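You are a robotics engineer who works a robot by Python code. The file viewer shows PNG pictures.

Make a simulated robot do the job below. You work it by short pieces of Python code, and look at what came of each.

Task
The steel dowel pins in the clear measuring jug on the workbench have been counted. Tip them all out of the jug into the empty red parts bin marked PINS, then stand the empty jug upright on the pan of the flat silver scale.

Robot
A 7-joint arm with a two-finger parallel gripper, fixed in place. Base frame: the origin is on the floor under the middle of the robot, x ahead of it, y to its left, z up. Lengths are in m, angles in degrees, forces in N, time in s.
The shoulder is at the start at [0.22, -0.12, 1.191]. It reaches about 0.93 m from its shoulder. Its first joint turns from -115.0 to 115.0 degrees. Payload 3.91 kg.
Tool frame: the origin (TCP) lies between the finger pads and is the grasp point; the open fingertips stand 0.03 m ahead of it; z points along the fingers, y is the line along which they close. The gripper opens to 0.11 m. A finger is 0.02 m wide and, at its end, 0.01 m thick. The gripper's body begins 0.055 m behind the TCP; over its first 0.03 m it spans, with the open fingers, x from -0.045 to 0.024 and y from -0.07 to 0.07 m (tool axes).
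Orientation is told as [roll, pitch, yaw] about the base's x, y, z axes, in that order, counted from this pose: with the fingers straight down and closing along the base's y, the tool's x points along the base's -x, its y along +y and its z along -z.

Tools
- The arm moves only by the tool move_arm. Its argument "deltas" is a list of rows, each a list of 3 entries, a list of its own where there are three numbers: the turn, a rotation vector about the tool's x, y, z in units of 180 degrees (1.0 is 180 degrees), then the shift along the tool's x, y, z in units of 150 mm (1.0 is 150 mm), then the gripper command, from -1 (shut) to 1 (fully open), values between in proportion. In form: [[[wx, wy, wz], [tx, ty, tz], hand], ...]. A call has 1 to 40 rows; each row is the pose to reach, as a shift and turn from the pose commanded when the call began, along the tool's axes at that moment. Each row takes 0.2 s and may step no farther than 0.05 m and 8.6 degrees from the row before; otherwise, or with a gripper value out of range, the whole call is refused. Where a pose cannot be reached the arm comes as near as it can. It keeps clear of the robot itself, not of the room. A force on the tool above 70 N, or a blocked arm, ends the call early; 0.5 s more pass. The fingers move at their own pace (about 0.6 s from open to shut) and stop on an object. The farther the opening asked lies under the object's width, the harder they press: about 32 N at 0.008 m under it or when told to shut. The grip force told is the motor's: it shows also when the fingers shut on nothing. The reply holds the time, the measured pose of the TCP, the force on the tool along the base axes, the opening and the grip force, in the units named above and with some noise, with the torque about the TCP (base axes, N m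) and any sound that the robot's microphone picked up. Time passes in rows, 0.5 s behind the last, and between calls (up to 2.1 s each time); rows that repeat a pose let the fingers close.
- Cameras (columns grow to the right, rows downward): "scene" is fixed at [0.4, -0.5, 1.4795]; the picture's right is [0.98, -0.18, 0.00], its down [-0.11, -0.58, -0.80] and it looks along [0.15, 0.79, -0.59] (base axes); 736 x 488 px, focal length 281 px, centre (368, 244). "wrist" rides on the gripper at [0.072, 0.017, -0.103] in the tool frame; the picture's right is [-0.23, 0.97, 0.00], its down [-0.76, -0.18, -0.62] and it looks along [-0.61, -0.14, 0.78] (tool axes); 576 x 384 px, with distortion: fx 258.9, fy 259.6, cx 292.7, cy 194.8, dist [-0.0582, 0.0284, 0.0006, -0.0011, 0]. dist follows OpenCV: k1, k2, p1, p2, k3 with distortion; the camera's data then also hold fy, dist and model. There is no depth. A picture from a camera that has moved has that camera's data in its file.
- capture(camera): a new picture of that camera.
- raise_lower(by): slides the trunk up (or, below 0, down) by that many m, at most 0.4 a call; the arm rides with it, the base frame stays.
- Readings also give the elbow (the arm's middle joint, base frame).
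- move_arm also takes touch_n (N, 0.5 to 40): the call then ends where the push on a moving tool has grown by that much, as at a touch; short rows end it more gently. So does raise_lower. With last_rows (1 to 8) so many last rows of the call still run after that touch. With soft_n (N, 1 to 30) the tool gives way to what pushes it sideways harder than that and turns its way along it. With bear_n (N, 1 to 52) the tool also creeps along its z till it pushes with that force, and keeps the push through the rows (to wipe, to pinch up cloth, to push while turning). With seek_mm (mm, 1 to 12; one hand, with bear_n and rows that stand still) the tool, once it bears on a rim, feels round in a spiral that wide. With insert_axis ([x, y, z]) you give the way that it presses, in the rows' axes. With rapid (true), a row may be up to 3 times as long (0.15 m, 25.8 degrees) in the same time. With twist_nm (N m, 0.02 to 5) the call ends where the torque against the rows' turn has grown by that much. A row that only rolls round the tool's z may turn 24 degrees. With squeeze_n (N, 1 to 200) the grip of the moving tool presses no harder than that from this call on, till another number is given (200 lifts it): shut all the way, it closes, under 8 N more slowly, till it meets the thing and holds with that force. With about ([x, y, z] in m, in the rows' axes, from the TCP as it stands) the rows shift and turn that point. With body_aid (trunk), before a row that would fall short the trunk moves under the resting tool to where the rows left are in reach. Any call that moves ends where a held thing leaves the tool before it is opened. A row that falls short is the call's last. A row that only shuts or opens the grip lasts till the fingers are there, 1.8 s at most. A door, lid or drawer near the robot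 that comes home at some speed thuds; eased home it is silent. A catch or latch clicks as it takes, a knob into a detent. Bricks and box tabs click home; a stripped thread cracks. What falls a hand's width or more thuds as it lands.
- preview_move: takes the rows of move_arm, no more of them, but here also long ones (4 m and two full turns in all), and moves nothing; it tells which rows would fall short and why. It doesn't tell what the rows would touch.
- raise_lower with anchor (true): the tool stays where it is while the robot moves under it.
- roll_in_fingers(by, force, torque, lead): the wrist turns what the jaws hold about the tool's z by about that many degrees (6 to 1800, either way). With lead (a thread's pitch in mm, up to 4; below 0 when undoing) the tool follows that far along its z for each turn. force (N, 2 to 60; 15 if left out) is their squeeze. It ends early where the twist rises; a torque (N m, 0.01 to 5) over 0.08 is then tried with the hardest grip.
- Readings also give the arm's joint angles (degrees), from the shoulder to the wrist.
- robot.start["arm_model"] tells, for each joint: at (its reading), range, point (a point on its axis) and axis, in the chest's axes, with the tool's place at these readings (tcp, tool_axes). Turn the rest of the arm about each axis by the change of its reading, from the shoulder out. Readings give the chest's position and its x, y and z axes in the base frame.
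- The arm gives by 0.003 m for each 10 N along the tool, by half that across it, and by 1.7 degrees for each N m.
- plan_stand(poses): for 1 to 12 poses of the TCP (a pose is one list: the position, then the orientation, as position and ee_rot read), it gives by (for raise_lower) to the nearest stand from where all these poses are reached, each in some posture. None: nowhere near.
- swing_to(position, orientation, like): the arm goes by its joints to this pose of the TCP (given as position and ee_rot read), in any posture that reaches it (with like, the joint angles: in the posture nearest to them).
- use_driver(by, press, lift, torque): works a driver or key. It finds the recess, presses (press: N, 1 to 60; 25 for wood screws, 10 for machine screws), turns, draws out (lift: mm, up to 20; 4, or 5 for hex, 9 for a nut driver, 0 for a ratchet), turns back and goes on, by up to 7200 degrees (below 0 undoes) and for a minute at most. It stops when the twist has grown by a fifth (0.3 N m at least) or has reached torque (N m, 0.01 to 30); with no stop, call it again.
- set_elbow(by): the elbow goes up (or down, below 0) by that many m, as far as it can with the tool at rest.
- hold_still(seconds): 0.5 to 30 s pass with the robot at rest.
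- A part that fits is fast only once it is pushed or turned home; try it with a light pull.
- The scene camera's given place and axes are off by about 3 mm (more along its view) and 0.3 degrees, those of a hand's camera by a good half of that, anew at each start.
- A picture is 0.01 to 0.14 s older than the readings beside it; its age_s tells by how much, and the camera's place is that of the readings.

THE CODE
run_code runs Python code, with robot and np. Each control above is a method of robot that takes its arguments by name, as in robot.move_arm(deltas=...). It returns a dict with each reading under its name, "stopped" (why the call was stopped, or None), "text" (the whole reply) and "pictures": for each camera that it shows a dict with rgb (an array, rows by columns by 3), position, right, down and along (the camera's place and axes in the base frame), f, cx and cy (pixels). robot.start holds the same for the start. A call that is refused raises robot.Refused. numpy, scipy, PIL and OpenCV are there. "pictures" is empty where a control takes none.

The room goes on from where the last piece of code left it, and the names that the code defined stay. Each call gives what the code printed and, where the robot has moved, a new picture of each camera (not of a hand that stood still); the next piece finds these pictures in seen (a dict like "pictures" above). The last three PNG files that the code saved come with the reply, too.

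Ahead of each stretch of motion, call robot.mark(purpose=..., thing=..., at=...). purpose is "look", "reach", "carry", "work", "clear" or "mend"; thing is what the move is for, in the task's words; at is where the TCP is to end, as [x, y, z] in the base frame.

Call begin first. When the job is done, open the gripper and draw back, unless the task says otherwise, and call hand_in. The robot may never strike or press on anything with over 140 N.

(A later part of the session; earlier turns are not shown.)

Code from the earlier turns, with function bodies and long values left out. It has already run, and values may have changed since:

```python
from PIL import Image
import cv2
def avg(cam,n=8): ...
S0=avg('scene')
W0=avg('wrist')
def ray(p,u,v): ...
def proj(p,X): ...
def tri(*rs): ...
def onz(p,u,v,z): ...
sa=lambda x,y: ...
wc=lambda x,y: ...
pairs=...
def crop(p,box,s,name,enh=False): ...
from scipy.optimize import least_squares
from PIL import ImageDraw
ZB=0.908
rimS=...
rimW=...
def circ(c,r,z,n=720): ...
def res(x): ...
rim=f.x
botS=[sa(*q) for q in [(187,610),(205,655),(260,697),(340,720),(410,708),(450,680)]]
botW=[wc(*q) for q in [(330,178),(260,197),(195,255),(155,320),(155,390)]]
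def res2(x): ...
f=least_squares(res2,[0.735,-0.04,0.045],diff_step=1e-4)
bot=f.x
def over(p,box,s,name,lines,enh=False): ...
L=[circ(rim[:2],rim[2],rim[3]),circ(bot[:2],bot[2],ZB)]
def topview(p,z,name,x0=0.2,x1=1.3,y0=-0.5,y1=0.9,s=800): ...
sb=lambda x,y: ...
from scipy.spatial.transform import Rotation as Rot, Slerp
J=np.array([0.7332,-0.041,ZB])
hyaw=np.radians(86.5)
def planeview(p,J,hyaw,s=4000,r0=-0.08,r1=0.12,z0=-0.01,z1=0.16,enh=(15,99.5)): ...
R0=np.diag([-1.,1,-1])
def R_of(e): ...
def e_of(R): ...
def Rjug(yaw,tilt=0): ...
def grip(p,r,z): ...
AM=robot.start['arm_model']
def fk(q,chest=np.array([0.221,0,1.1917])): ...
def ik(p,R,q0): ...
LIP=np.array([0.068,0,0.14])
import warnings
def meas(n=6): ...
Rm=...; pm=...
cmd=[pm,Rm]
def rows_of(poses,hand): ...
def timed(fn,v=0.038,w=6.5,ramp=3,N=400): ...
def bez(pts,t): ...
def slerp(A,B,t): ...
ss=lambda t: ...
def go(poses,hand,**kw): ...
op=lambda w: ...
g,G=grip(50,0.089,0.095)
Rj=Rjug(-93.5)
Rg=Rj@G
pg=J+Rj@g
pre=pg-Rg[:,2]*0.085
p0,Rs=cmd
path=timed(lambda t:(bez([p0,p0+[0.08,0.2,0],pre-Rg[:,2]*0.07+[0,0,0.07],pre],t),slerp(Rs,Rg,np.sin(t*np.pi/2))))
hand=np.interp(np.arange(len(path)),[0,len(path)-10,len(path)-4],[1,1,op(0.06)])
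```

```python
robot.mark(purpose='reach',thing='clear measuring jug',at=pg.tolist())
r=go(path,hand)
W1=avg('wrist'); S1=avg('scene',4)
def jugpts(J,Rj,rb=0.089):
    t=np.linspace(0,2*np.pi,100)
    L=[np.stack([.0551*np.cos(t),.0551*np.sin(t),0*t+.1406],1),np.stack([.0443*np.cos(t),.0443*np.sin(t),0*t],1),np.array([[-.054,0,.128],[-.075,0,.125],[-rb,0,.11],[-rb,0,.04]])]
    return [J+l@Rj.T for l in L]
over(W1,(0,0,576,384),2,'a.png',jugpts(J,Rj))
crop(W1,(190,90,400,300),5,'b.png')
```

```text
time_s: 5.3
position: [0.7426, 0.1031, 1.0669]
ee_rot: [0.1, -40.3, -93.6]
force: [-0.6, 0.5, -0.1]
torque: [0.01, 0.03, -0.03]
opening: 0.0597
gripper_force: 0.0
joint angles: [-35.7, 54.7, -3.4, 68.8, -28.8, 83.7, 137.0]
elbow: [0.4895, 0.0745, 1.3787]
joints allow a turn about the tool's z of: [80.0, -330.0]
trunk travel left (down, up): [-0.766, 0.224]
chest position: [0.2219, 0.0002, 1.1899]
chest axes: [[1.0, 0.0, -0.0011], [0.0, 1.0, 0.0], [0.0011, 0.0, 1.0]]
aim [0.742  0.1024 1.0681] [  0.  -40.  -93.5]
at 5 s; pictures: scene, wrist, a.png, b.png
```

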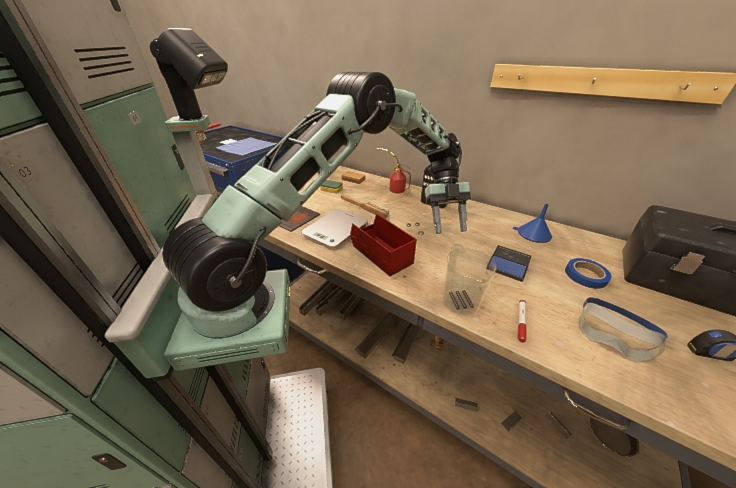

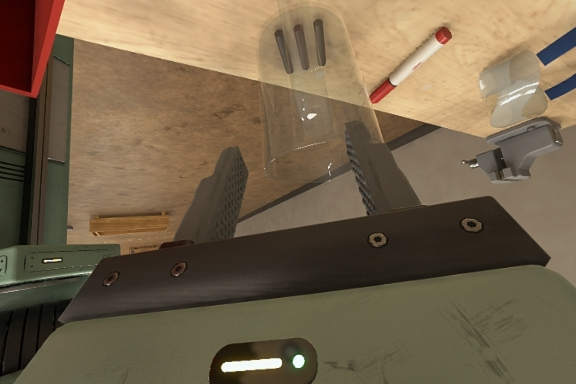

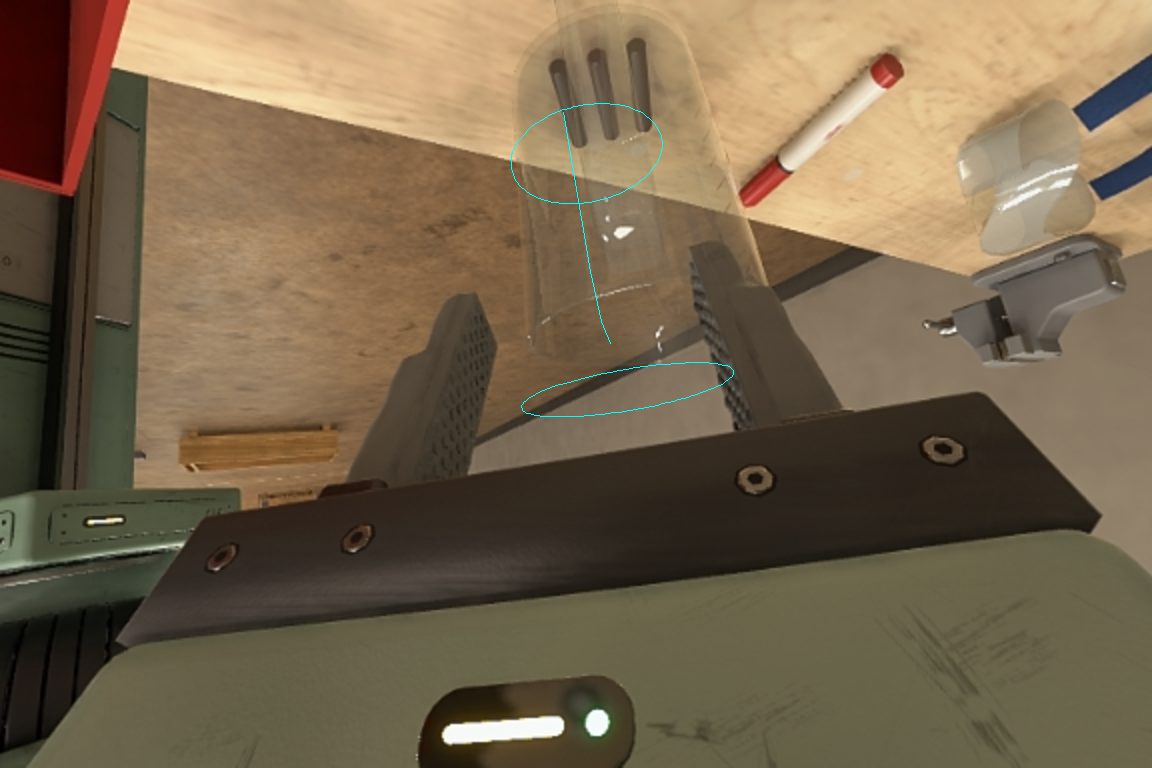

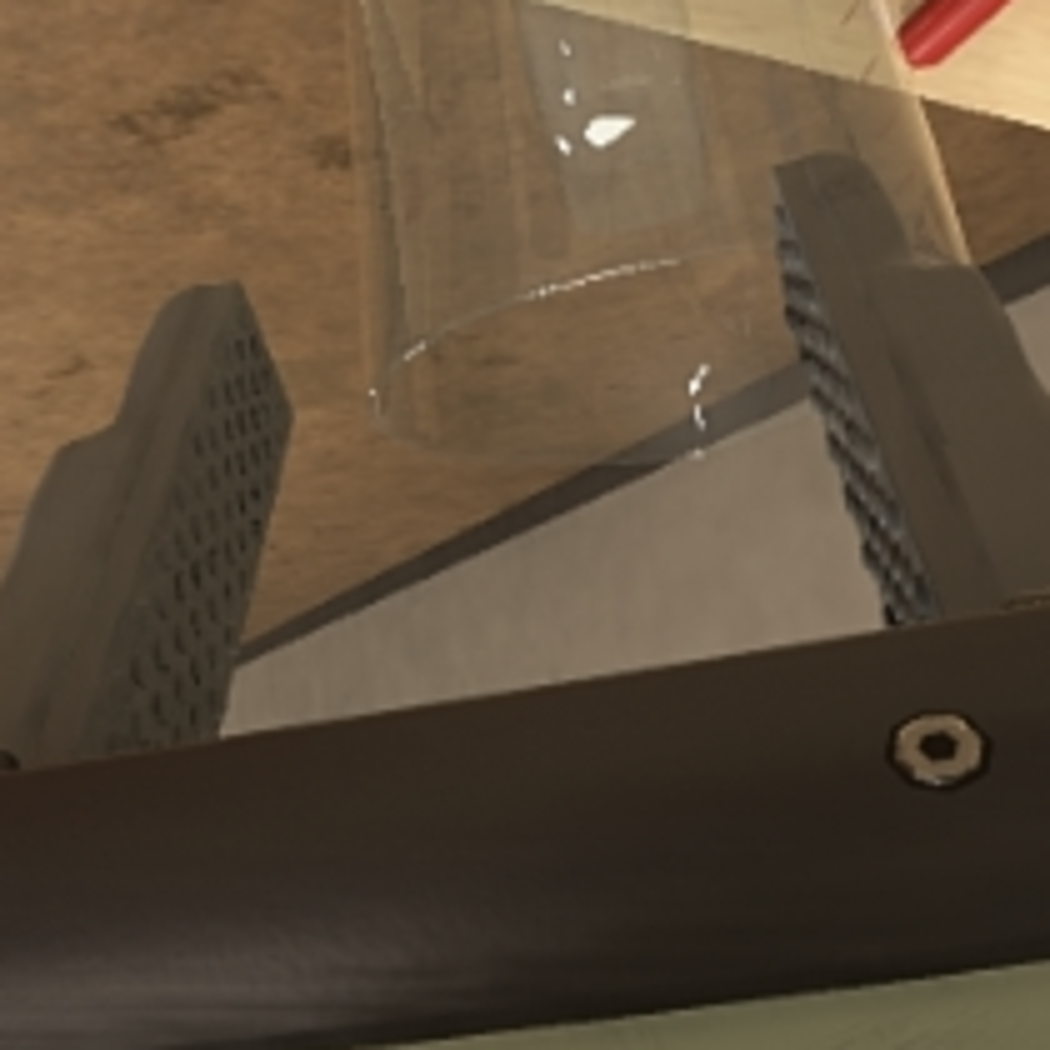

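```python
print({a:b for a,b in W1.items() if a!='rgb'})
crop(W1,(240,0,470,200),5,'a.png')
crop(S1,(415,185,545,350),7,'b.png')
crop(W0,(356,0,576,180),5,'c.png')
```

```text
{'position': array([0.7671, 0.2232, 1.0993]), 'right': array([ 0.9612, -0.2324,  0.1482]), 'down': array([-0.1899, -0.1681,  0.9673]), 'along': array([-0.2   , -0.958 , -0.2057]), 'f': 258.9, 'cx': 292.7, 'cy': 194.8, 'fy': 259.6, 'dist': array([-0.0582,  0.0284,  0.0006, -0.0011,  0.    ]), 'model': 'radial', 'age_s': 0.036}
at 5 s; pictures: a.png, b.png, c.png
```

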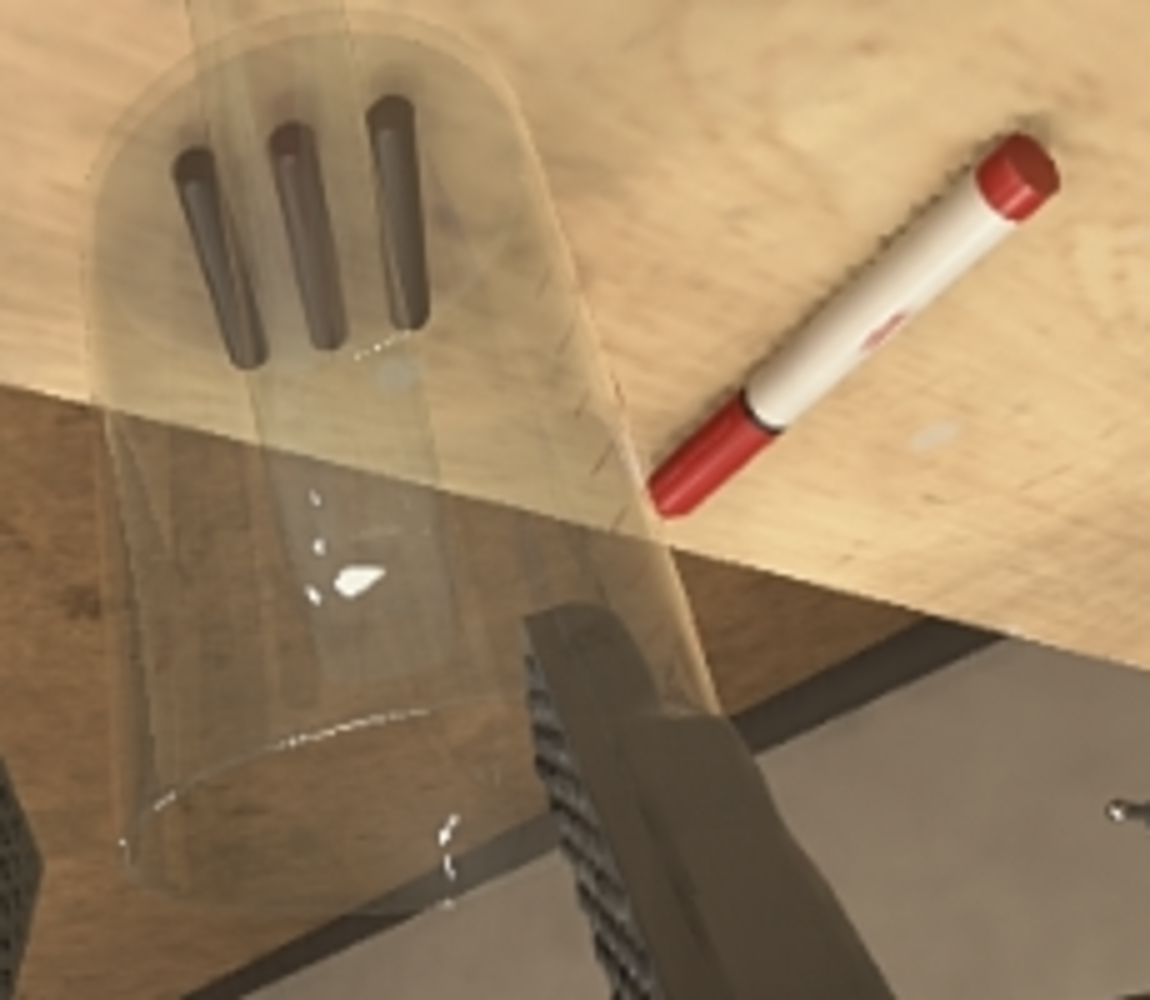

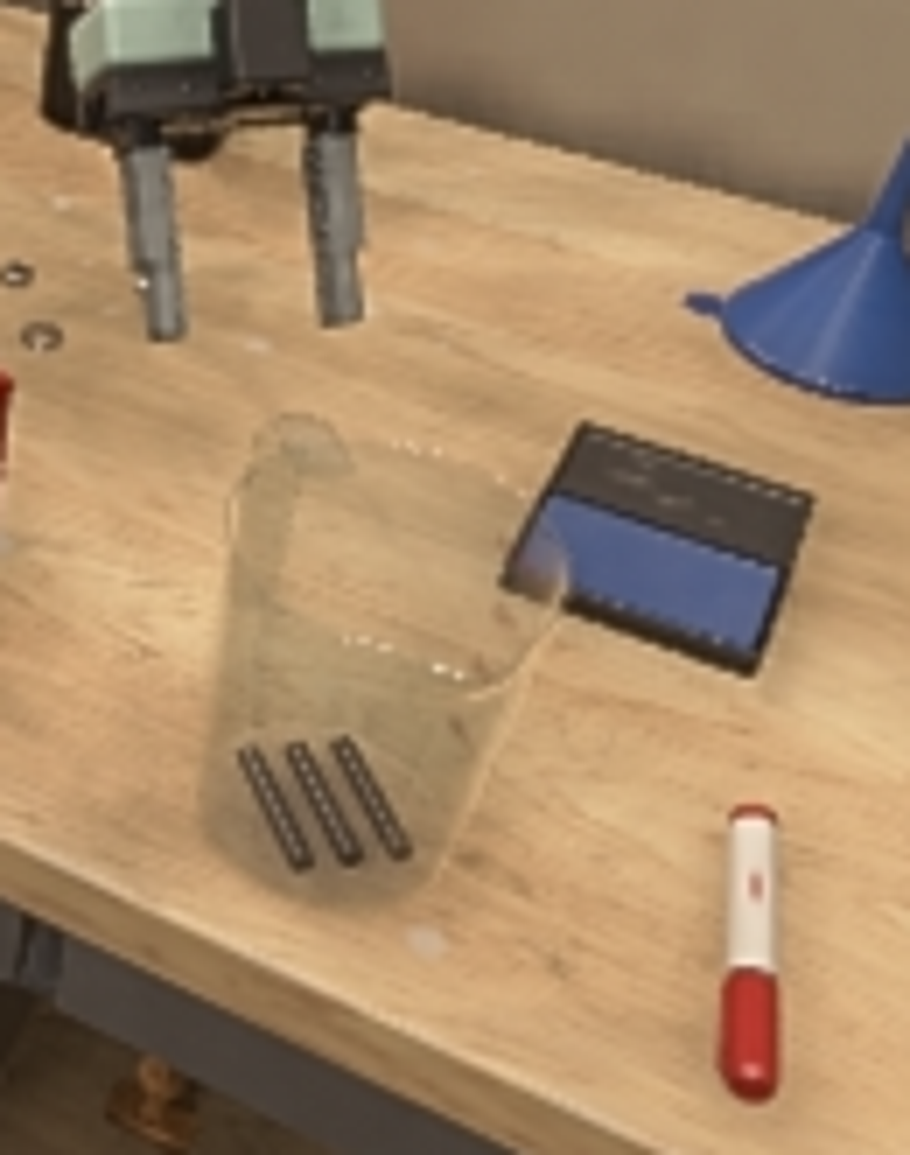

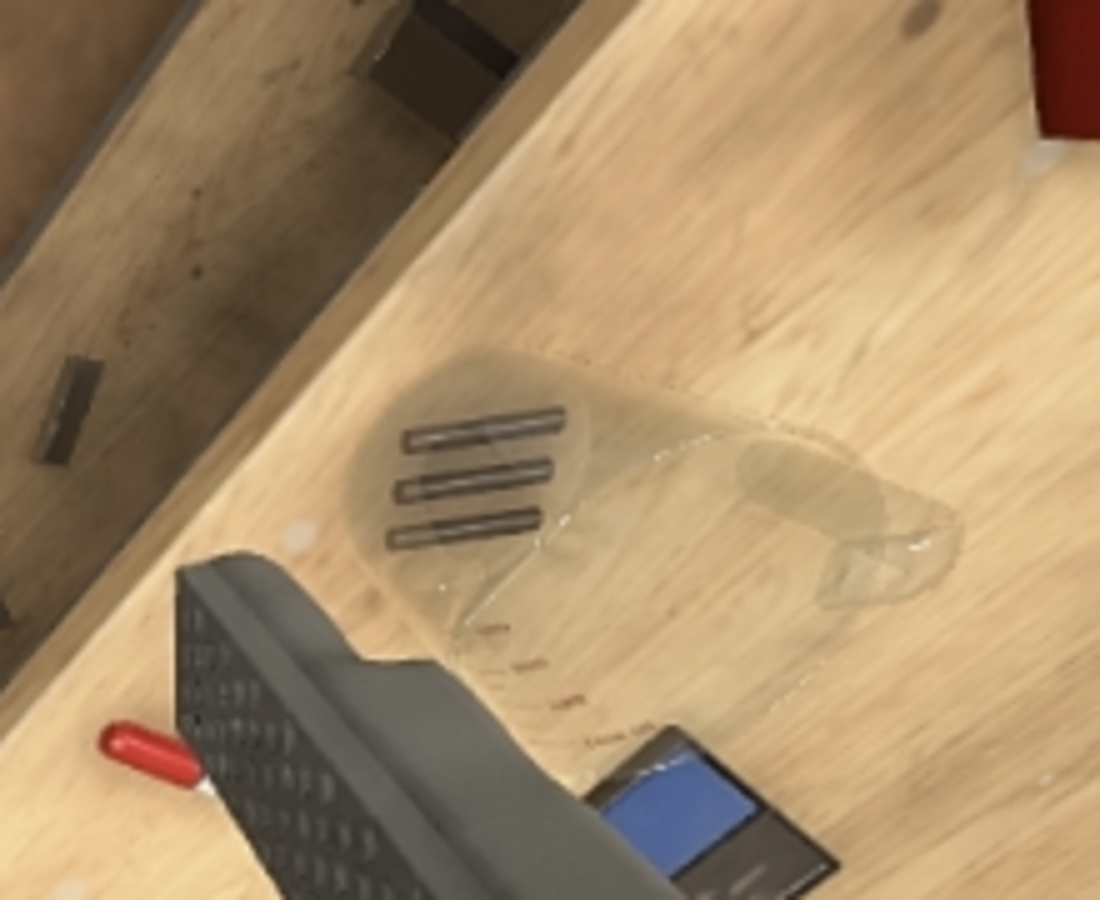

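```python
wa=lambda x,y:(240+x/5-.5,y/5-.5); s1=lambda x,y:(415+x/7-.5,185+y/7-.5); w0=lambda x,y:(356+x/5-.5,y/5-.5)
obs={k:{'S':sa(*a),'W0':wc(*b)} for k,(a,b) in pairs.items() if k not in('spot2','handle')}
for k,q in {'p1a':(194,165),'p1b':(249,353),'p2a':(290,139),'p2b':(329,333),'p3a':(391,113),'p3b':(410,313),'spot':(396,377)}.items(): obs[k]['W1']=wa(*q)
obs['spot2']={'S':s1(257,346),'W0':wc(990,693)}; del obs['spot2']
obs['spot3']={'S':(1121/2-.5,686/2-.5),'W0':w0(68,889),'W1':wa(932,436)}
obs['mk1']={'S':s1(750,975),'W1':wa(762,412),'W0':w0(198,774)}
obs['mk2']={'S':s1(753,818),'W1':wa(1028,165)}
obs['mklogo']={'S':s1(756,886),'W1':wa(884,331)}
obs['bintop']={'S':sb(742,472),'W1':(73/2-.5,195/2-.5)}
obs['binbot']={'S':sb(902,546),'W0':w0(1041,138)}
obs['knot']={'S':sb(837,638),'W0':w0(922,17)}
raw={'S':S0,'W0':W0,'W1':W1}
for k,o in obs.items():
    X,e=tri(*[ray(raw[c],*q) for c,q in o.items()]); print(k,X,np.round(e,4))
def adj(p,d):
    q=dict(p); M=np.stack([p['right'],p['down'],p['along']],1); M2=M@Rot.from_rotvec(d[3:]).as_matrix()
    q['position']=p['position']+M@d[:3]; q['right'],q['down'],q['along']=M2.T; return q
keys=list(obs); X0=np.concatenate([tri(*[ray(raw[c],*q) for c,q in obs[k].items()])[0] for k in keys])
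p1=np.array(r['position']); R1=R_of(r['ee_rot'])
def resb(x):
    cs={'S':adj(S0,x[:6]),'W0':adj(W0,x[6:12]),'W1':adj(W1,x[6:12])}; X=x[13:].reshape(-1,3); out=[]
    for k,Xk in zip(keys,X):
        for c,q in obs[k].items(): out+=list((proj(cs[c],Xk)[0]-q)/0.4)
        if k in('spot','spot3','binbot','knot'): out.append((Xk[2]-x[12])/0.0005)
    for sg,q in((1,s1(341,323)),(-1,s1(167,338))):
        out+=list((proj(cs['S'],p1+R1@[0.01,sg*0.0345,0.03])[0]-q)/np.array([0.6,1.]))
    return np.r_[out,x[:3]/[.003,.003,.005],x[3:6]/np.radians(.3),x[6:9]/[.002,.002,.003],x[9:12]/np.radians(.18)]
f=least_squares(resb,np.r_[np.zeros(12),0.89,X0],x_scale=0.001,loss='soft_l1'); x=f.x
print(x[:3],np.degrees(x[3:6]),x[6:9],np.degrees(x[9:12]),x[12],np.sqrt(np.mean(f.fun**2))); print(np.round(f.fun,1))
for k,Xk in zip(keys,x[13:].reshape(-1,3)): print(k,Xk)
dS,dW=x[:6].copy(),x[6:12].copy()
```

```text
p1a [0.7323 0.0108 0.889 ] [0.0034 0.0038 0.0011]
p1b [ 0.7287 -0.0496  0.888 ] [0.0036 0.0039 0.001 ]
p2a [0.7522 0.0094 0.8887] [0.0032 0.0037 0.0009]
p2b [ 0.7485 -0.0508  0.8879] [0.004  0.0042 0.0012]
p3a [0.7721 0.0086 0.8893] [0.0034 0.004  0.0011]
p3b [ 0.7686 -0.0519  0.8881] [0.0041 0.0043 0.001 ]
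spot [ 0.7621 -0.086   0.8801] [0.0042 0.0044 0.0009]
box [0.9484 0.1446 0.9324] [0.0018 0.0018]
box2 [0.8594 0.0558 0.9245] [0.0011 0.0011]
spot3 [ 0.9259 -0.1905  0.8798] [0.0068 0.0061 0.0017]
mk1 [ 0.8618 -0.1306  0.8918] [0.005  0.0017 0.0044]
mk2 [ 0.9123 -0.0578  0.8908] [0.0019 0.0019]
mklogo [ 0.8864 -0.0941  0.8987] [0.0014 0.0014]
bintop [0.5816 0.1147 0.978 ] [0.0017 0.0017]
binbot [0.6603 0.1275 0.9161] [0.0011 0.0011]
knot [0.6177 0.0834 0.9087] [0.0006 0.0006]
[-0.001   0.0021 -0.0035] [-0.2123 -0.0044  0.3549] [-0.0019  0.     -0.0003] [-0.1717  0.1435  0.0336] 0.8776831121221417 0.542861384607471
[-0.1 -0.6 -0.4  0.1 -0.1 -0.   0.3 -0.2 -0.1 -0.2 -0.1 -0.  -0.6 -1.2
 -0.7  0.4 -0.1 -0.1  1.4  0.4  0.4 -0.5 -0.   0.   0.1 -0.8 -0.5  0.6
 -0.4 -0.1  0.3  0.2  0.2 -0.  -0.1 -0.  -0.1  0.4  0.1 -0.1  0.1 -0.1
  0.2 -0.2  0.1 -0.   0.2  0.1 -0.   0.  -0.1 -1.2  1.5  0.8  1.6  0.2
  0.5 -0.2 -0.1  0.7  0.8  0.3  0.4 -1.3  0.2 -0.1 -0.1 -0.   0.8 -0.4
 -0.4 -0.2 -0.4 -0.4  0.1 -0.1  0.4  0.6  0.2 -0.1  0.   0.2  0.1  0.
 -0.1 -0.  -2.1  0.2 -0.4 -0.1 -0.3  0.7 -0.7 -0.7 -0.   1.2 -1.   0.
 -0.1 -1.   0.8  0.2]
p1a [0.7316 0.0086 0.8869]
p1b [ 0.728  -0.0523  0.886 ]
p2a [0.7515 0.0073 0.8868]
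p2b [ 0.7481 -0.0538  0.8858]
p3a [0.7718 0.0063 0.8872]
p3b [ 0.7681 -0.0548  0.8859]
spot [ 0.7615 -0.089   0.8778]
box [1.0037 0.2026 0.8719]
box2 [0.8925 0.0903 0.8788]
spot3 [ 0.9265 -0.194   0.8776]
mk1 [ 0.8616 -0.1338  0.8894]
mk2 [ 0.9126 -0.0634  0.886 ]
mklogo [ 0.8863 -0.1     0.8947]
bintop [0.5783 0.112  0.9754]
binbot [0.6735 0.1603 0.8777]
knot [0.6255 0.1066 0.8777]
at 5 s; pictures: none, as the robot has not moved
```

```python
ZB=0.878
Sc,W0c,W1c=adj(S0,dS),adj(W0,dW),adj(W1,dW)
rimW1=[wa(*q) for q in [(123,845),(160,803),(290,742),(360,720),(425,711),(135,880),(690,705),(718,715)]]
botW1=[wa(*q) for q in [(105,140),(160,65),(240,22),(330,8),(430,25),(495,68)]]
def resj(x):
    out=[]
    for C,sets in((circ(x[:2],x[2],x[3],4000),((Sc,rimS),(W0c,rimW),(W1c,rimW1))),(circ(x[:2],x[4],ZB+.002,4000),((Sc,botS),(W0c,botW),(W1c,botW1)))):
        for p,pts in sets:
            uv=proj(p,C); out+=[np.min(np.linalg.norm(uv-q,axis=1)) for q in np.array(pts)]
    return out
f=least_squares(resj,[0.75,-0.023,0.058,1.025,0.046],diff_step=1e-4,x_scale=.001,loss='soft_l1'); print(f.x,np.round(f.fun,1))
J=np.array([*f.x[:2],ZB]); RT,HJ,RB=f.x[2],f.x[3]-ZB,f.x[4]
print('spout',tri(ray(Sc,*sa(503,476)),ray(W0c,*wc(283,525))), onz(Sc,*sa(503,476),ZB+HJ)-J,onz(W0c,*wc(283,525),ZB+HJ)-J)
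print('handle root',tri(ray(Sc,*sa(335,212)),ray(W0c,*wc(735,450)),ray(W1c,*wa(390,665)))[0]-J)
def jugpts(J,Rj,rb=0.094):
    t=np.linspace(0,2*np.pi,100)
    L=[np.stack([RT*np.cos(t),RT*np.sin(t),0*t+HJ],1),np.stack([RB*np.cos(t),RB*np.sin(t),0*t],1)]+[np.array([[-.056,y,.132],[-.08,y,.129],[-rb,y,.113],[-rb,y,.04]]) for y in(-.009,0,.009)]
    return [J+l@Rj.T for l in L]
L=jugpts(J,Rjug(-93.5))
over(Sc,(420,225,540,335),8,'a.png',L,(8,99.5)); over(W0c,(400,40,576,190),6,'c.png',L,(25,99.5)); over(W1c,(240,0,400,200),5,'b.png',L,(1,99.5))
```

```text
[ 0.7497 -0.022   0.0587  1.0227  0.0503] [0.4 0.7 0.4 0.1 0.5 0.6 0.8 0.5 0.1 0.6 0.2 0.8 0.1 0.3 0.5 0.2 0.5 0.1
 0.1 0.  0.2 0.2 0.1 0.2 0.6 0.3 1.3 0.  0.5 1.6 0.6 0.4 0.4 0.2 0.6 1.
 0.7 0.3 0.  0.4 0.9 0.4 1.5 1.2 0.2 0.4 0.3]
spout (array([ 0.7537, -0.082 ,  1.001 ]), [9.38394275947281e-05, 9.383942759473984e-05]) [-0.0122 -0.0791  0.1447] [-0.0084 -0.0715  0.1447]
handle root [0.0026 0.0538 0.1349]
at 5 s; pictures: a.png, c.png, b.png
```

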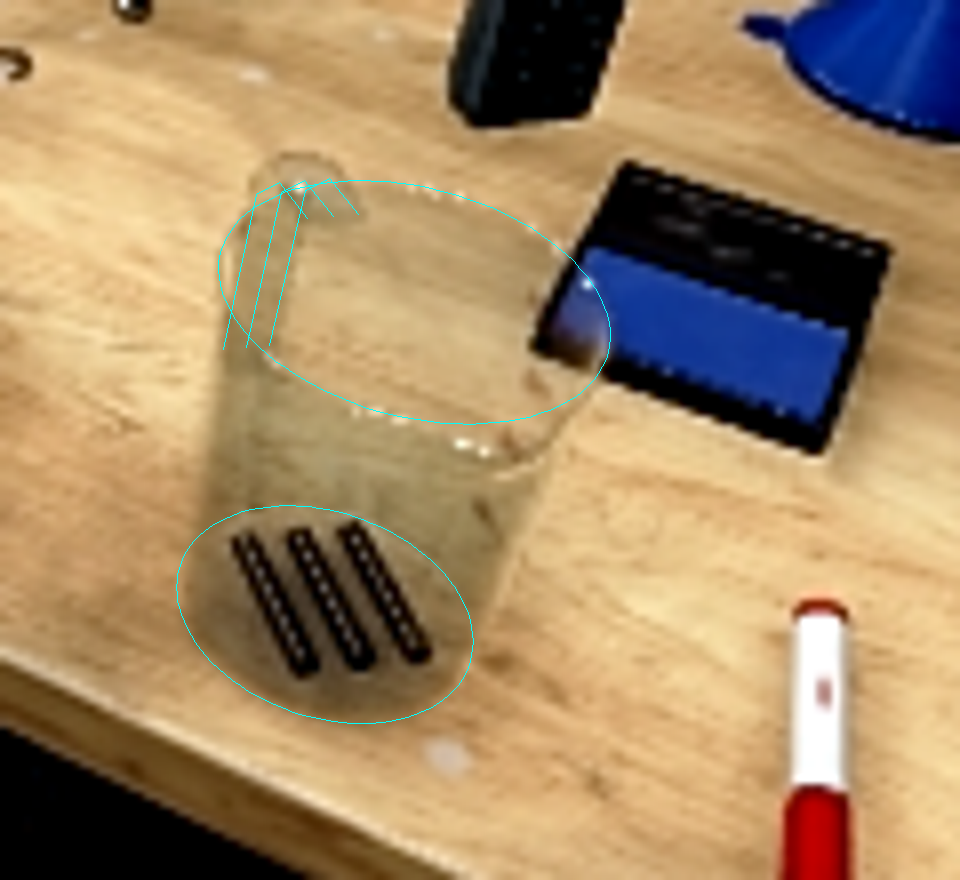

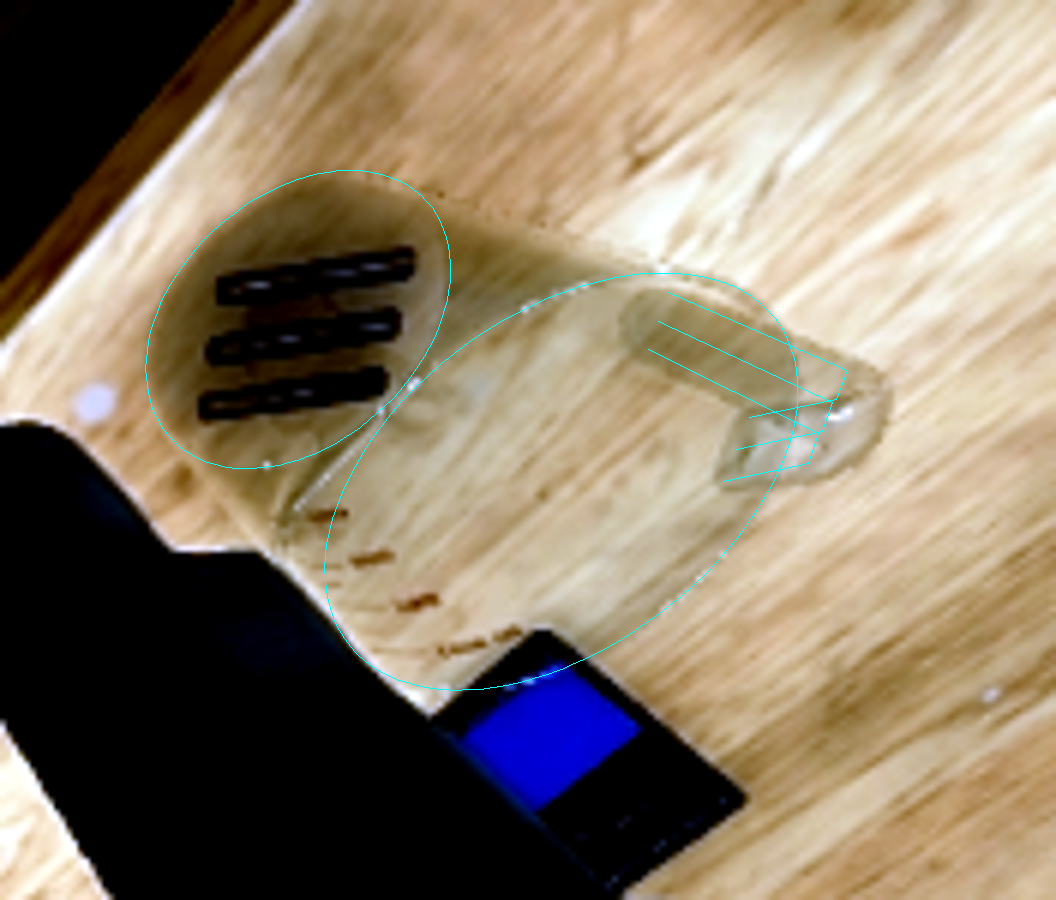

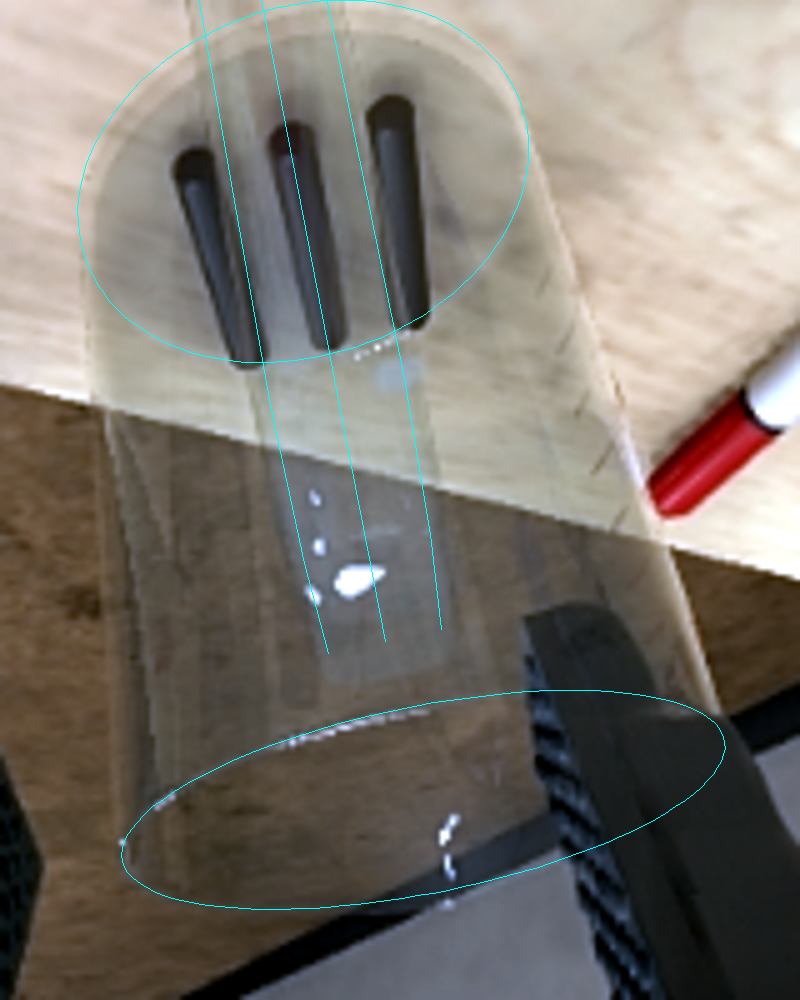

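```python
g,G=grip(50,0.092,0.095); Rj=Rjug(-93.5)
Rg=Rj@G; pg=J+Rj@g
p0,Rs=cmd
n_=Rj[:,1]; lat=n_*(n_@(pg-p0))
path=timed(lambda t:(bez([p0,p0+lat+[0,0,-0.015],pg-Rg[:,2]*0.035,pg],t),slerp(Rs,Rg,t)),v=0.018,ramp=2)
print(len(path))
robot.mark(purpose='reach',thing='clear measuring jug',at=pg.tolist())
r=go(path+[path[-1]]*2,[op(0.06)]*(len(path)+1)+[-1])
W2=avg('wrist',4); W2c=adj(W2,dW); r_grasp=r
over(W2c,(0,0,576,384),2,'a.png',jugpts(J,Rj))
```

```text
8
time_s: 8.2
position: [0.7557, 0.0703, 0.9731]
ee_rot: [0.0, -40.3, -93.5]
force: [-0.7, -0.3, -0.5]
mean force: [0.11, -0.14, 0.19]
torque: [0.0, 0.01, -0.07]
opening: 0.0219
gripper_force: 32.2
joint angles: [-33.6, 62.8, -5.3, 70.1, -29.1, 74.0, 138.7]
elbow: [0.5219, 0.0744, 1.3317]
joints allow a turn about the tool's z of: [80.0, -330.0]
trunk travel left (down, up): [-0.766, 0.224]
chest position: [0.222, 0.0002, 1.1899]
chest axes: [[1.0, 0.0, -0.0011], [0.0, 1.0, 0.0], [0.0011, 0.0, 1.0]]
aim [0.7553 0.0699 0.973 ] [  0.  -40.  -93.5]
at 8 s; pictures: scene, wrist, a.png
```

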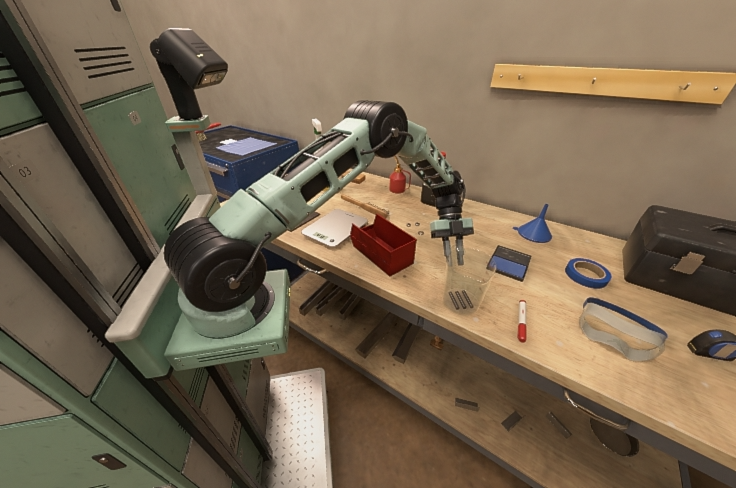

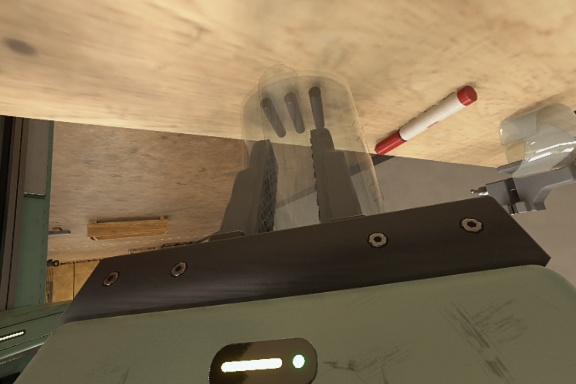

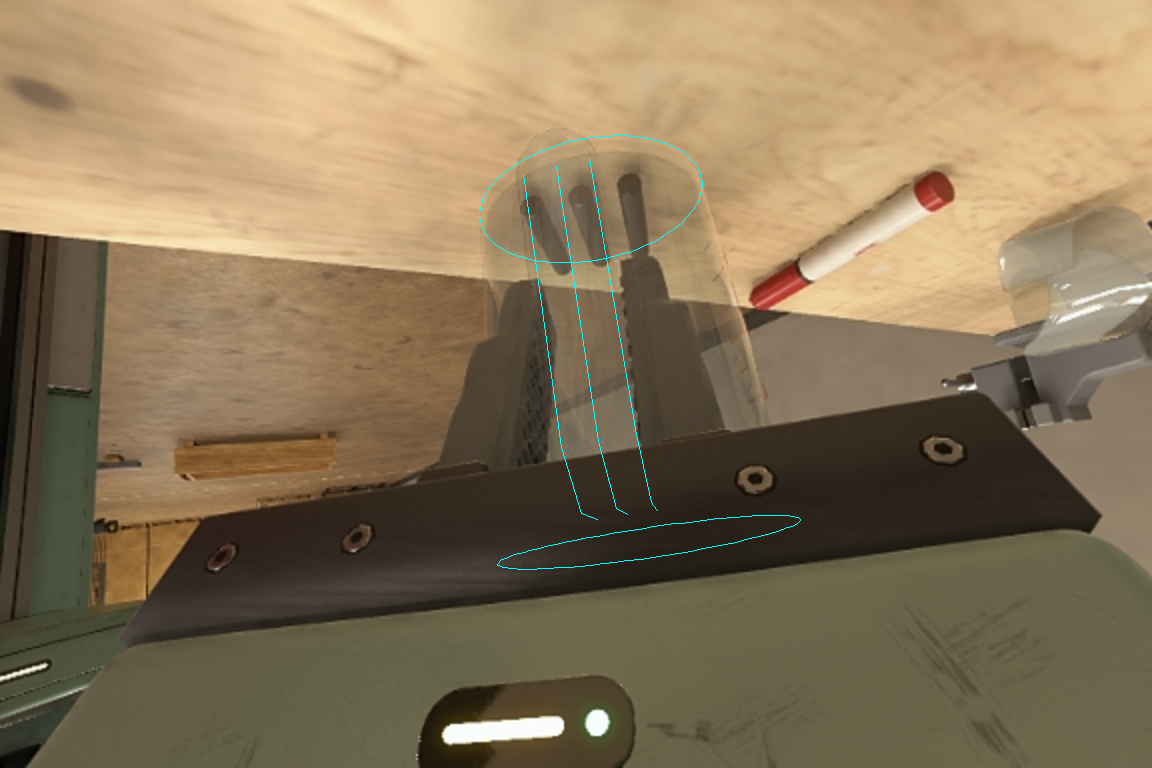

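```python
for k,q in {'bin near bot':(736,637),'bin right bot':(902,546),'bin left bot':(480,428)}.items(): print(k,onz(Sc,*sb(*q),ZB))
BT=np.array([onz(Sc,*sb(*q),0.976) for q in [(742,472),(922,383),(641,203),(473,268)]]); print(BT,BT.mean(0))
ax=(BT[0]+BT[1]-BT[2]-BT[3])/2; print(np.linalg.norm(ax),np.degrees(np.arctan2(ax[1],ax[0])),np.linalg.norm(BT[0]-BT[1]),np.linalg.norm(BT[2]-BT[3]))
topview(Sc,ZB+0.02,'b.png',x0=0.25,x1=0.8,y0=0.05,y1=0.65,s=1600)
L=[np.r_[BT,BT[:1]],np.r_[BT,BT[:1]]*[1,1,0]+[0,0,ZB]]
over(Sc,(285,185,435,285),8,'a.png',L)
```

```text
bin near bot [0.5813 0.1157 0.878 ]
bin right bot [0.6731 0.161  0.878 ]
bin left bot [0.4919 0.2904 0.878 ]
[[0.5784 0.1104 0.976 ]
 [0.6713 0.1561 0.976 ]
 [0.5829 0.3308 0.976 ]
 [0.4917 0.2871 0.976 ]] [0.5811 0.2211 0.976 ]
0.1963107223828529 -63.53217786844595 0.10353133517266208 0.10113587102907225
at 8 s; pictures: b.png, a.png
```

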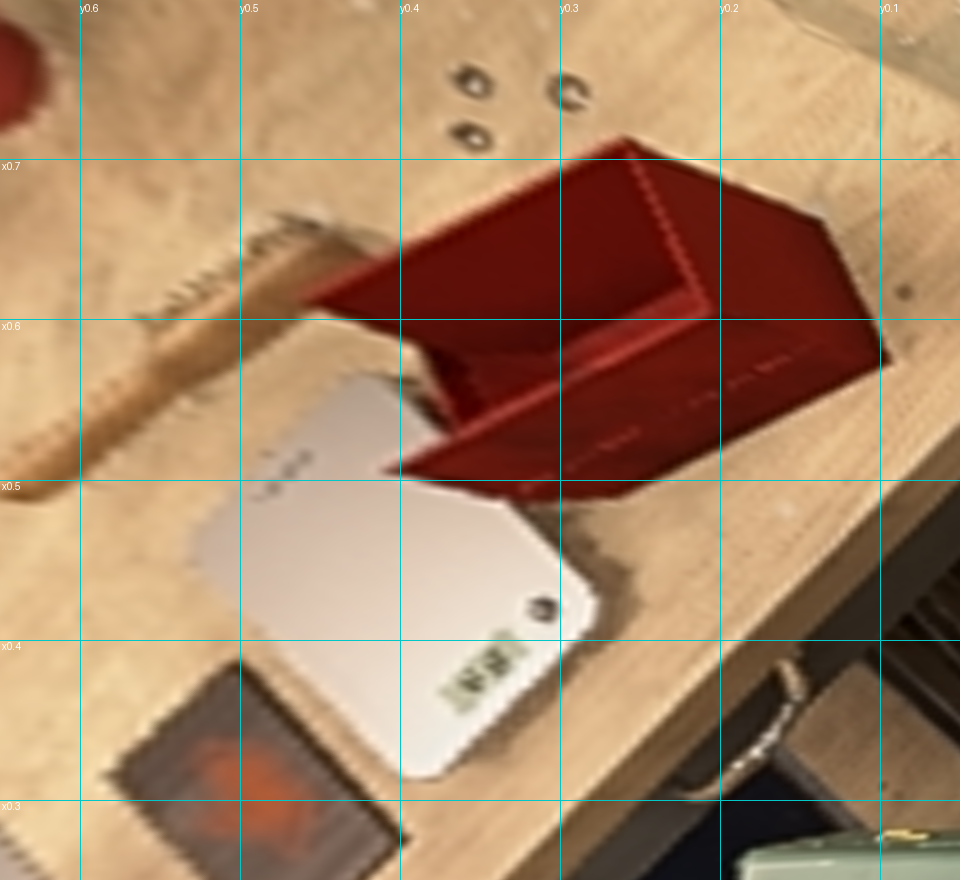

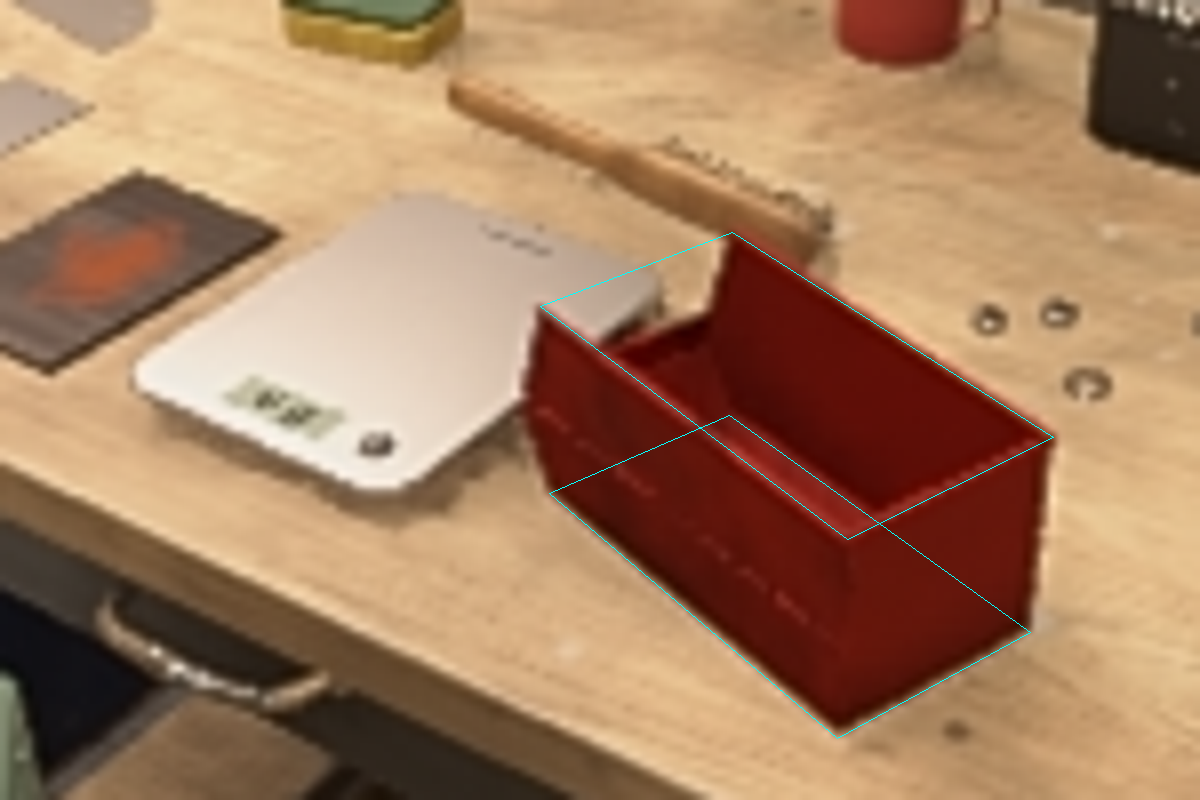

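```python
BC=np.array([0.581,0.2225,0.975]); BY=-63.5; RBn=Rjug(BY); a_=RBn[:,0]
LIP=np.array([0.072,0,0.142]); CJ=np.array([0,0,0.07])
t=np.linspace(0,2*np.pi,48)
JP=np.concatenate([np.stack([(RB+(RT-RB)*k)*np.cos(t),(RB+(RT-RB)*k)*np.sin(t),0*t+HJ*k],1) for k in np.linspace(0,1,15)]+[[LIP],[[-.098,0,z] for z in np.linspace(.028,.135,10)]])
from scipy.spatial import cKDTree
def bintree():
    BP=[[u,s*0.049,z] for u in np.linspace(-.1,.1,60) for s in(-1,1) for z in np.linspace(-.097,0,12)]+[[.098,v,z] for v in np.linspace(-.05,.05,30) for z in np.linspace(-.097,0,12)]+[[-.11,v,-.045] for v in np.linspace(-.05,.05,30)]
    return cKDTree(BC+np.array(BP)@RBn.T)
BTree=bintree()
def tool_from(pt_local,pt_world,yaw,tilt):
    Rj=Rjug(yaw,tilt); return pt_world+Rj@(g-pt_local),Rj@G
def jug_from(p,R):
    Rj=R@G.T; return p-Rj@g,Rj
def report(path):
    for p,R in path:
        o,Rj=jug_from(p,R); X=o+JP@Rj.T
        print(p,'tilt %.0f'%np.degrees(np.arccos(np.clip(Rj[2,2],-1,1))),'low %.3f'%X[:,2].min(),'bin gap %.3f'%BTree.query(X)[0].min(),'lip',RBn.T@(o+Rj@LIP-BC))
c0=J+CJ; c1=BC-a_*0.10; c1[2]=1.105
carry=timed(lambda t:tool_from(CJ,bez([c0,c0+[0,0,.17],c0+[-.01,.015,.2],c1],t),-93.5+30*ss((t-.15)/.85),40*np.clip((t-.5)/.5,0,1)**2),v=0.03,w=5)
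report(carry)
def pourpose(tl):
    z=np.interp(tl,[40,55,70,85,100,120,140],[1.114,1.065,1.02,0.985,0.968,0.962,0.962]); u=np.interp(tl,[40,85,140],[0.0014,-0.015,-0.015])
    q=BC+a_*u; q[2]=z; return tool_from(LIP,q,BY,tl)
pp=[pourpose(tl) for tl in np.arange(50,141,10)]; print(); report(pp)
print(len(carry),robot.preview_move(deltas=rows_of(carry+pp,-1))['text'])
```

```text
[0.7553 0.0699 0.9804] tilt 0 low 0.885 bin gap 0.117 lip [0.3564 0.0059 0.0524]
[0.7553 0.07   0.9953] tilt 0 low 0.900 bin gap 0.117 lip [0.3563 0.0059 0.0673]
[0.7549 0.0705 1.0176] tilt 0 low 0.923 bin gap 0.116 lip [0.3556 0.0058 0.0896]
[0.7535 0.0725 1.0473] tilt 0 low 0.952 bin gap 0.114 lip [0.3533 0.0056 0.1193]
[0.7485 0.0775 1.0761] tilt 0 low 0.981 bin gap 0.112 lip [0.3482 0.0062 0.1481]
[0.7377 0.0873 1.1019] tilt 0 low 1.007 bin gap 0.110 lip [0.3383 0.0081 0.1739]
[0.7214 0.1026 1.1214] tilt 0 low 1.026 bin gap 0.105 lip [0.322  0.0107 0.1934]
[0.7023 0.1215 1.134 ] tilt 0 low 1.039 bin gap 0.101 lip [0.3006 0.013  0.2059]
[0.6827 0.1418 1.1433] tilt 1 low 1.045 bin gap 0.091 lip [0.2774 0.0143 0.2117]
[0.6631 0.1629 1.151 ] tilt 4 low 1.047 bin gap 0.083 lip [0.2534 0.0147 0.2128]
[0.6439 0.1846 1.1576] tilt 7 low 1.047 bin gap 0.082 lip [0.2284 0.0147 0.2105]
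[0.625  0.2069 1.1633] tilt 10 low 1.045 bin gap 0.078 lip [0.2023 0.0142 0.2057]
[0.6066 0.2297 1.1683] tilt 14 low 1.041 bin gap 0.069 lip [0.175  0.0133 0.1989]
[0.5885 0.253  1.1725] tilt 18 low 1.038 bin gap 0.065 lip [0.1463 0.0119 0.1905]
[0.5708 0.2767 1.1762] tilt 23 low 1.033 bin gap 0.062 lip [0.1163 0.0101 0.1806]
[0.5535 0.3007 1.1791] tilt 28 low 1.029 bin gap 0.059 lip [0.0848 0.0078 0.1696]
[0.5365 0.3249 1.1814] tilt 33 low 1.025 bin gap 0.056 lip [0.052  0.0051 0.1577]
[0.5242 0.3429 1.1825] tilt 36 low 1.022 bin gap 0.055 lip [0.0269 0.0026 0.1484]
[0.5161 0.3548 1.1831] tilt 39 low 1.020 bin gap 0.054 lip [0.01   0.0009 0.1421]
[0.5121 0.3607 1.1833] tilt 40 low 1.019 bin gap 0.055 lip [ 0.0014 -0.      0.1389]

[0.5169 0.3511 1.1768] tilt 50 low 1.007 bin gap 0.053 lip [-0.0022  0.      0.1063]
[0.5236 0.3376 1.1685] tilt 60 low 0.998 bin gap 0.051 lip [-0.0059  0.      0.075 ]
[0.532  0.3208 1.158 ] tilt 70 low 0.992 bin gap 0.044 lip [-0.0095 -0.      0.045 ]
[0.5418 0.3012 1.15  ] tilt 80 low 0.993 bin gap 0.039 lip [-0.0132  0.      0.0217]
[0.5533 0.278  1.1433] tilt 90 low 0.979 bin gap 0.032 lip [-0.015  -0.      0.0043]
[0.5664 0.2519 1.1377] tilt 100 low 0.968 bin gap 0.022 lip [-0.015 -0.    -0.007]
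[0.5796 0.2253 1.1352] tilt 110 low 0.965 bin gap 0.019 lip [-0.015 -0.    -0.01 ]
[0.5927 0.199  1.1275] tilt 120 low 0.962 bin gap 0.014 lip [-0.015 -0.    -0.013]
[0.6053 0.1738 1.1178] tilt 130 low 0.962 bin gap 0.012 lip [-0.015 -0.    -0.013]
[0.6169 0.1505 1.1034] tilt 140 low 0.962 bin gap 0.009 lip [-0.015  0.    -0.013]
20 every row is in reach
at 8 s; pictures: scene, wrist
```

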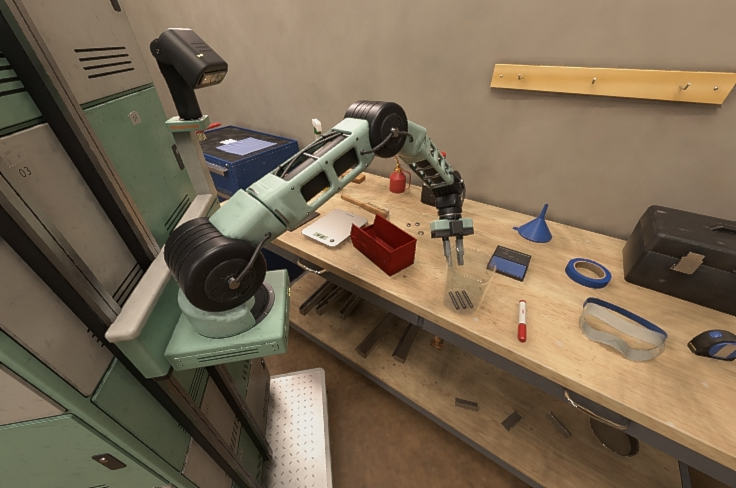

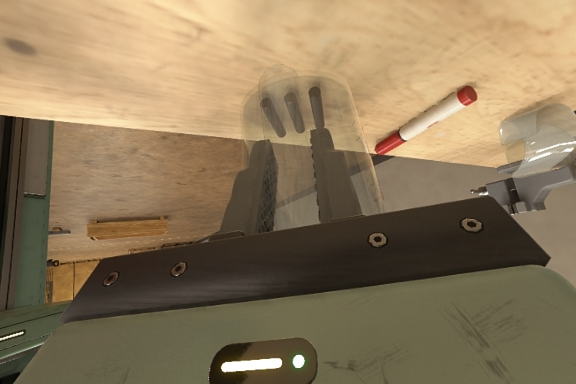

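```python
robot.mark(purpose='carry',thing='clear measuring jug',at=carry[-1][0].tolist())
r=go(carry,-1)
W3=avg('wrist',4); W3c=adj(W3,dW); S3c=adj(avg('scene',4),dS)
def binlines():
    T=BC+np.array([[.098,.051,0],[.098,-.051,0],[-.098,-.051,0],[-.098,.051,0],[.098,.051,0]])@RBn.T
    return [T,T*[1,1,0]+[0,0,ZB]]
L=jugpts(*jug_from(np.array(r['position']),R_of(r['ee_rot'])))[:2]+binlines()
over(W3c,(0,0,576,384),2,'a.png',L); over(S3c,(290,120,450,290),6,'b.png',L)
```

```text
time_s: 12.8
position: [0.5108, 0.3603, 1.1811]
ee_rot: [-0.1, -0.3, -63.7]
force: [0.0, 0.0, -1.9]
torque: [0.07, 0.06, -0.01]
opening: 0.0221
gripper_force: 32.1
joint angles: [-48.1, 33.7, 16.8, 81.4, -10.2, 66.6, 130.1]
elbow: [0.3723, 0.0668, 1.4903]
joints allow a turn about the tool's z of: [60.0, -340.0]
trunk travel left (down, up): [-0.766, 0.224]
chest position: [0.2216, 0.0004, 1.1903]
chest axes: [[1.0, 0.0, -0.0009], [0.0, 1.0, -0.0002], [0.0009, 0.0002, 1.0]]
aim [0.5121 0.3607 1.1833] [  0.    0.  -63.5]
at 13 s; pictures: scene, wrist, a.png, b.png
```

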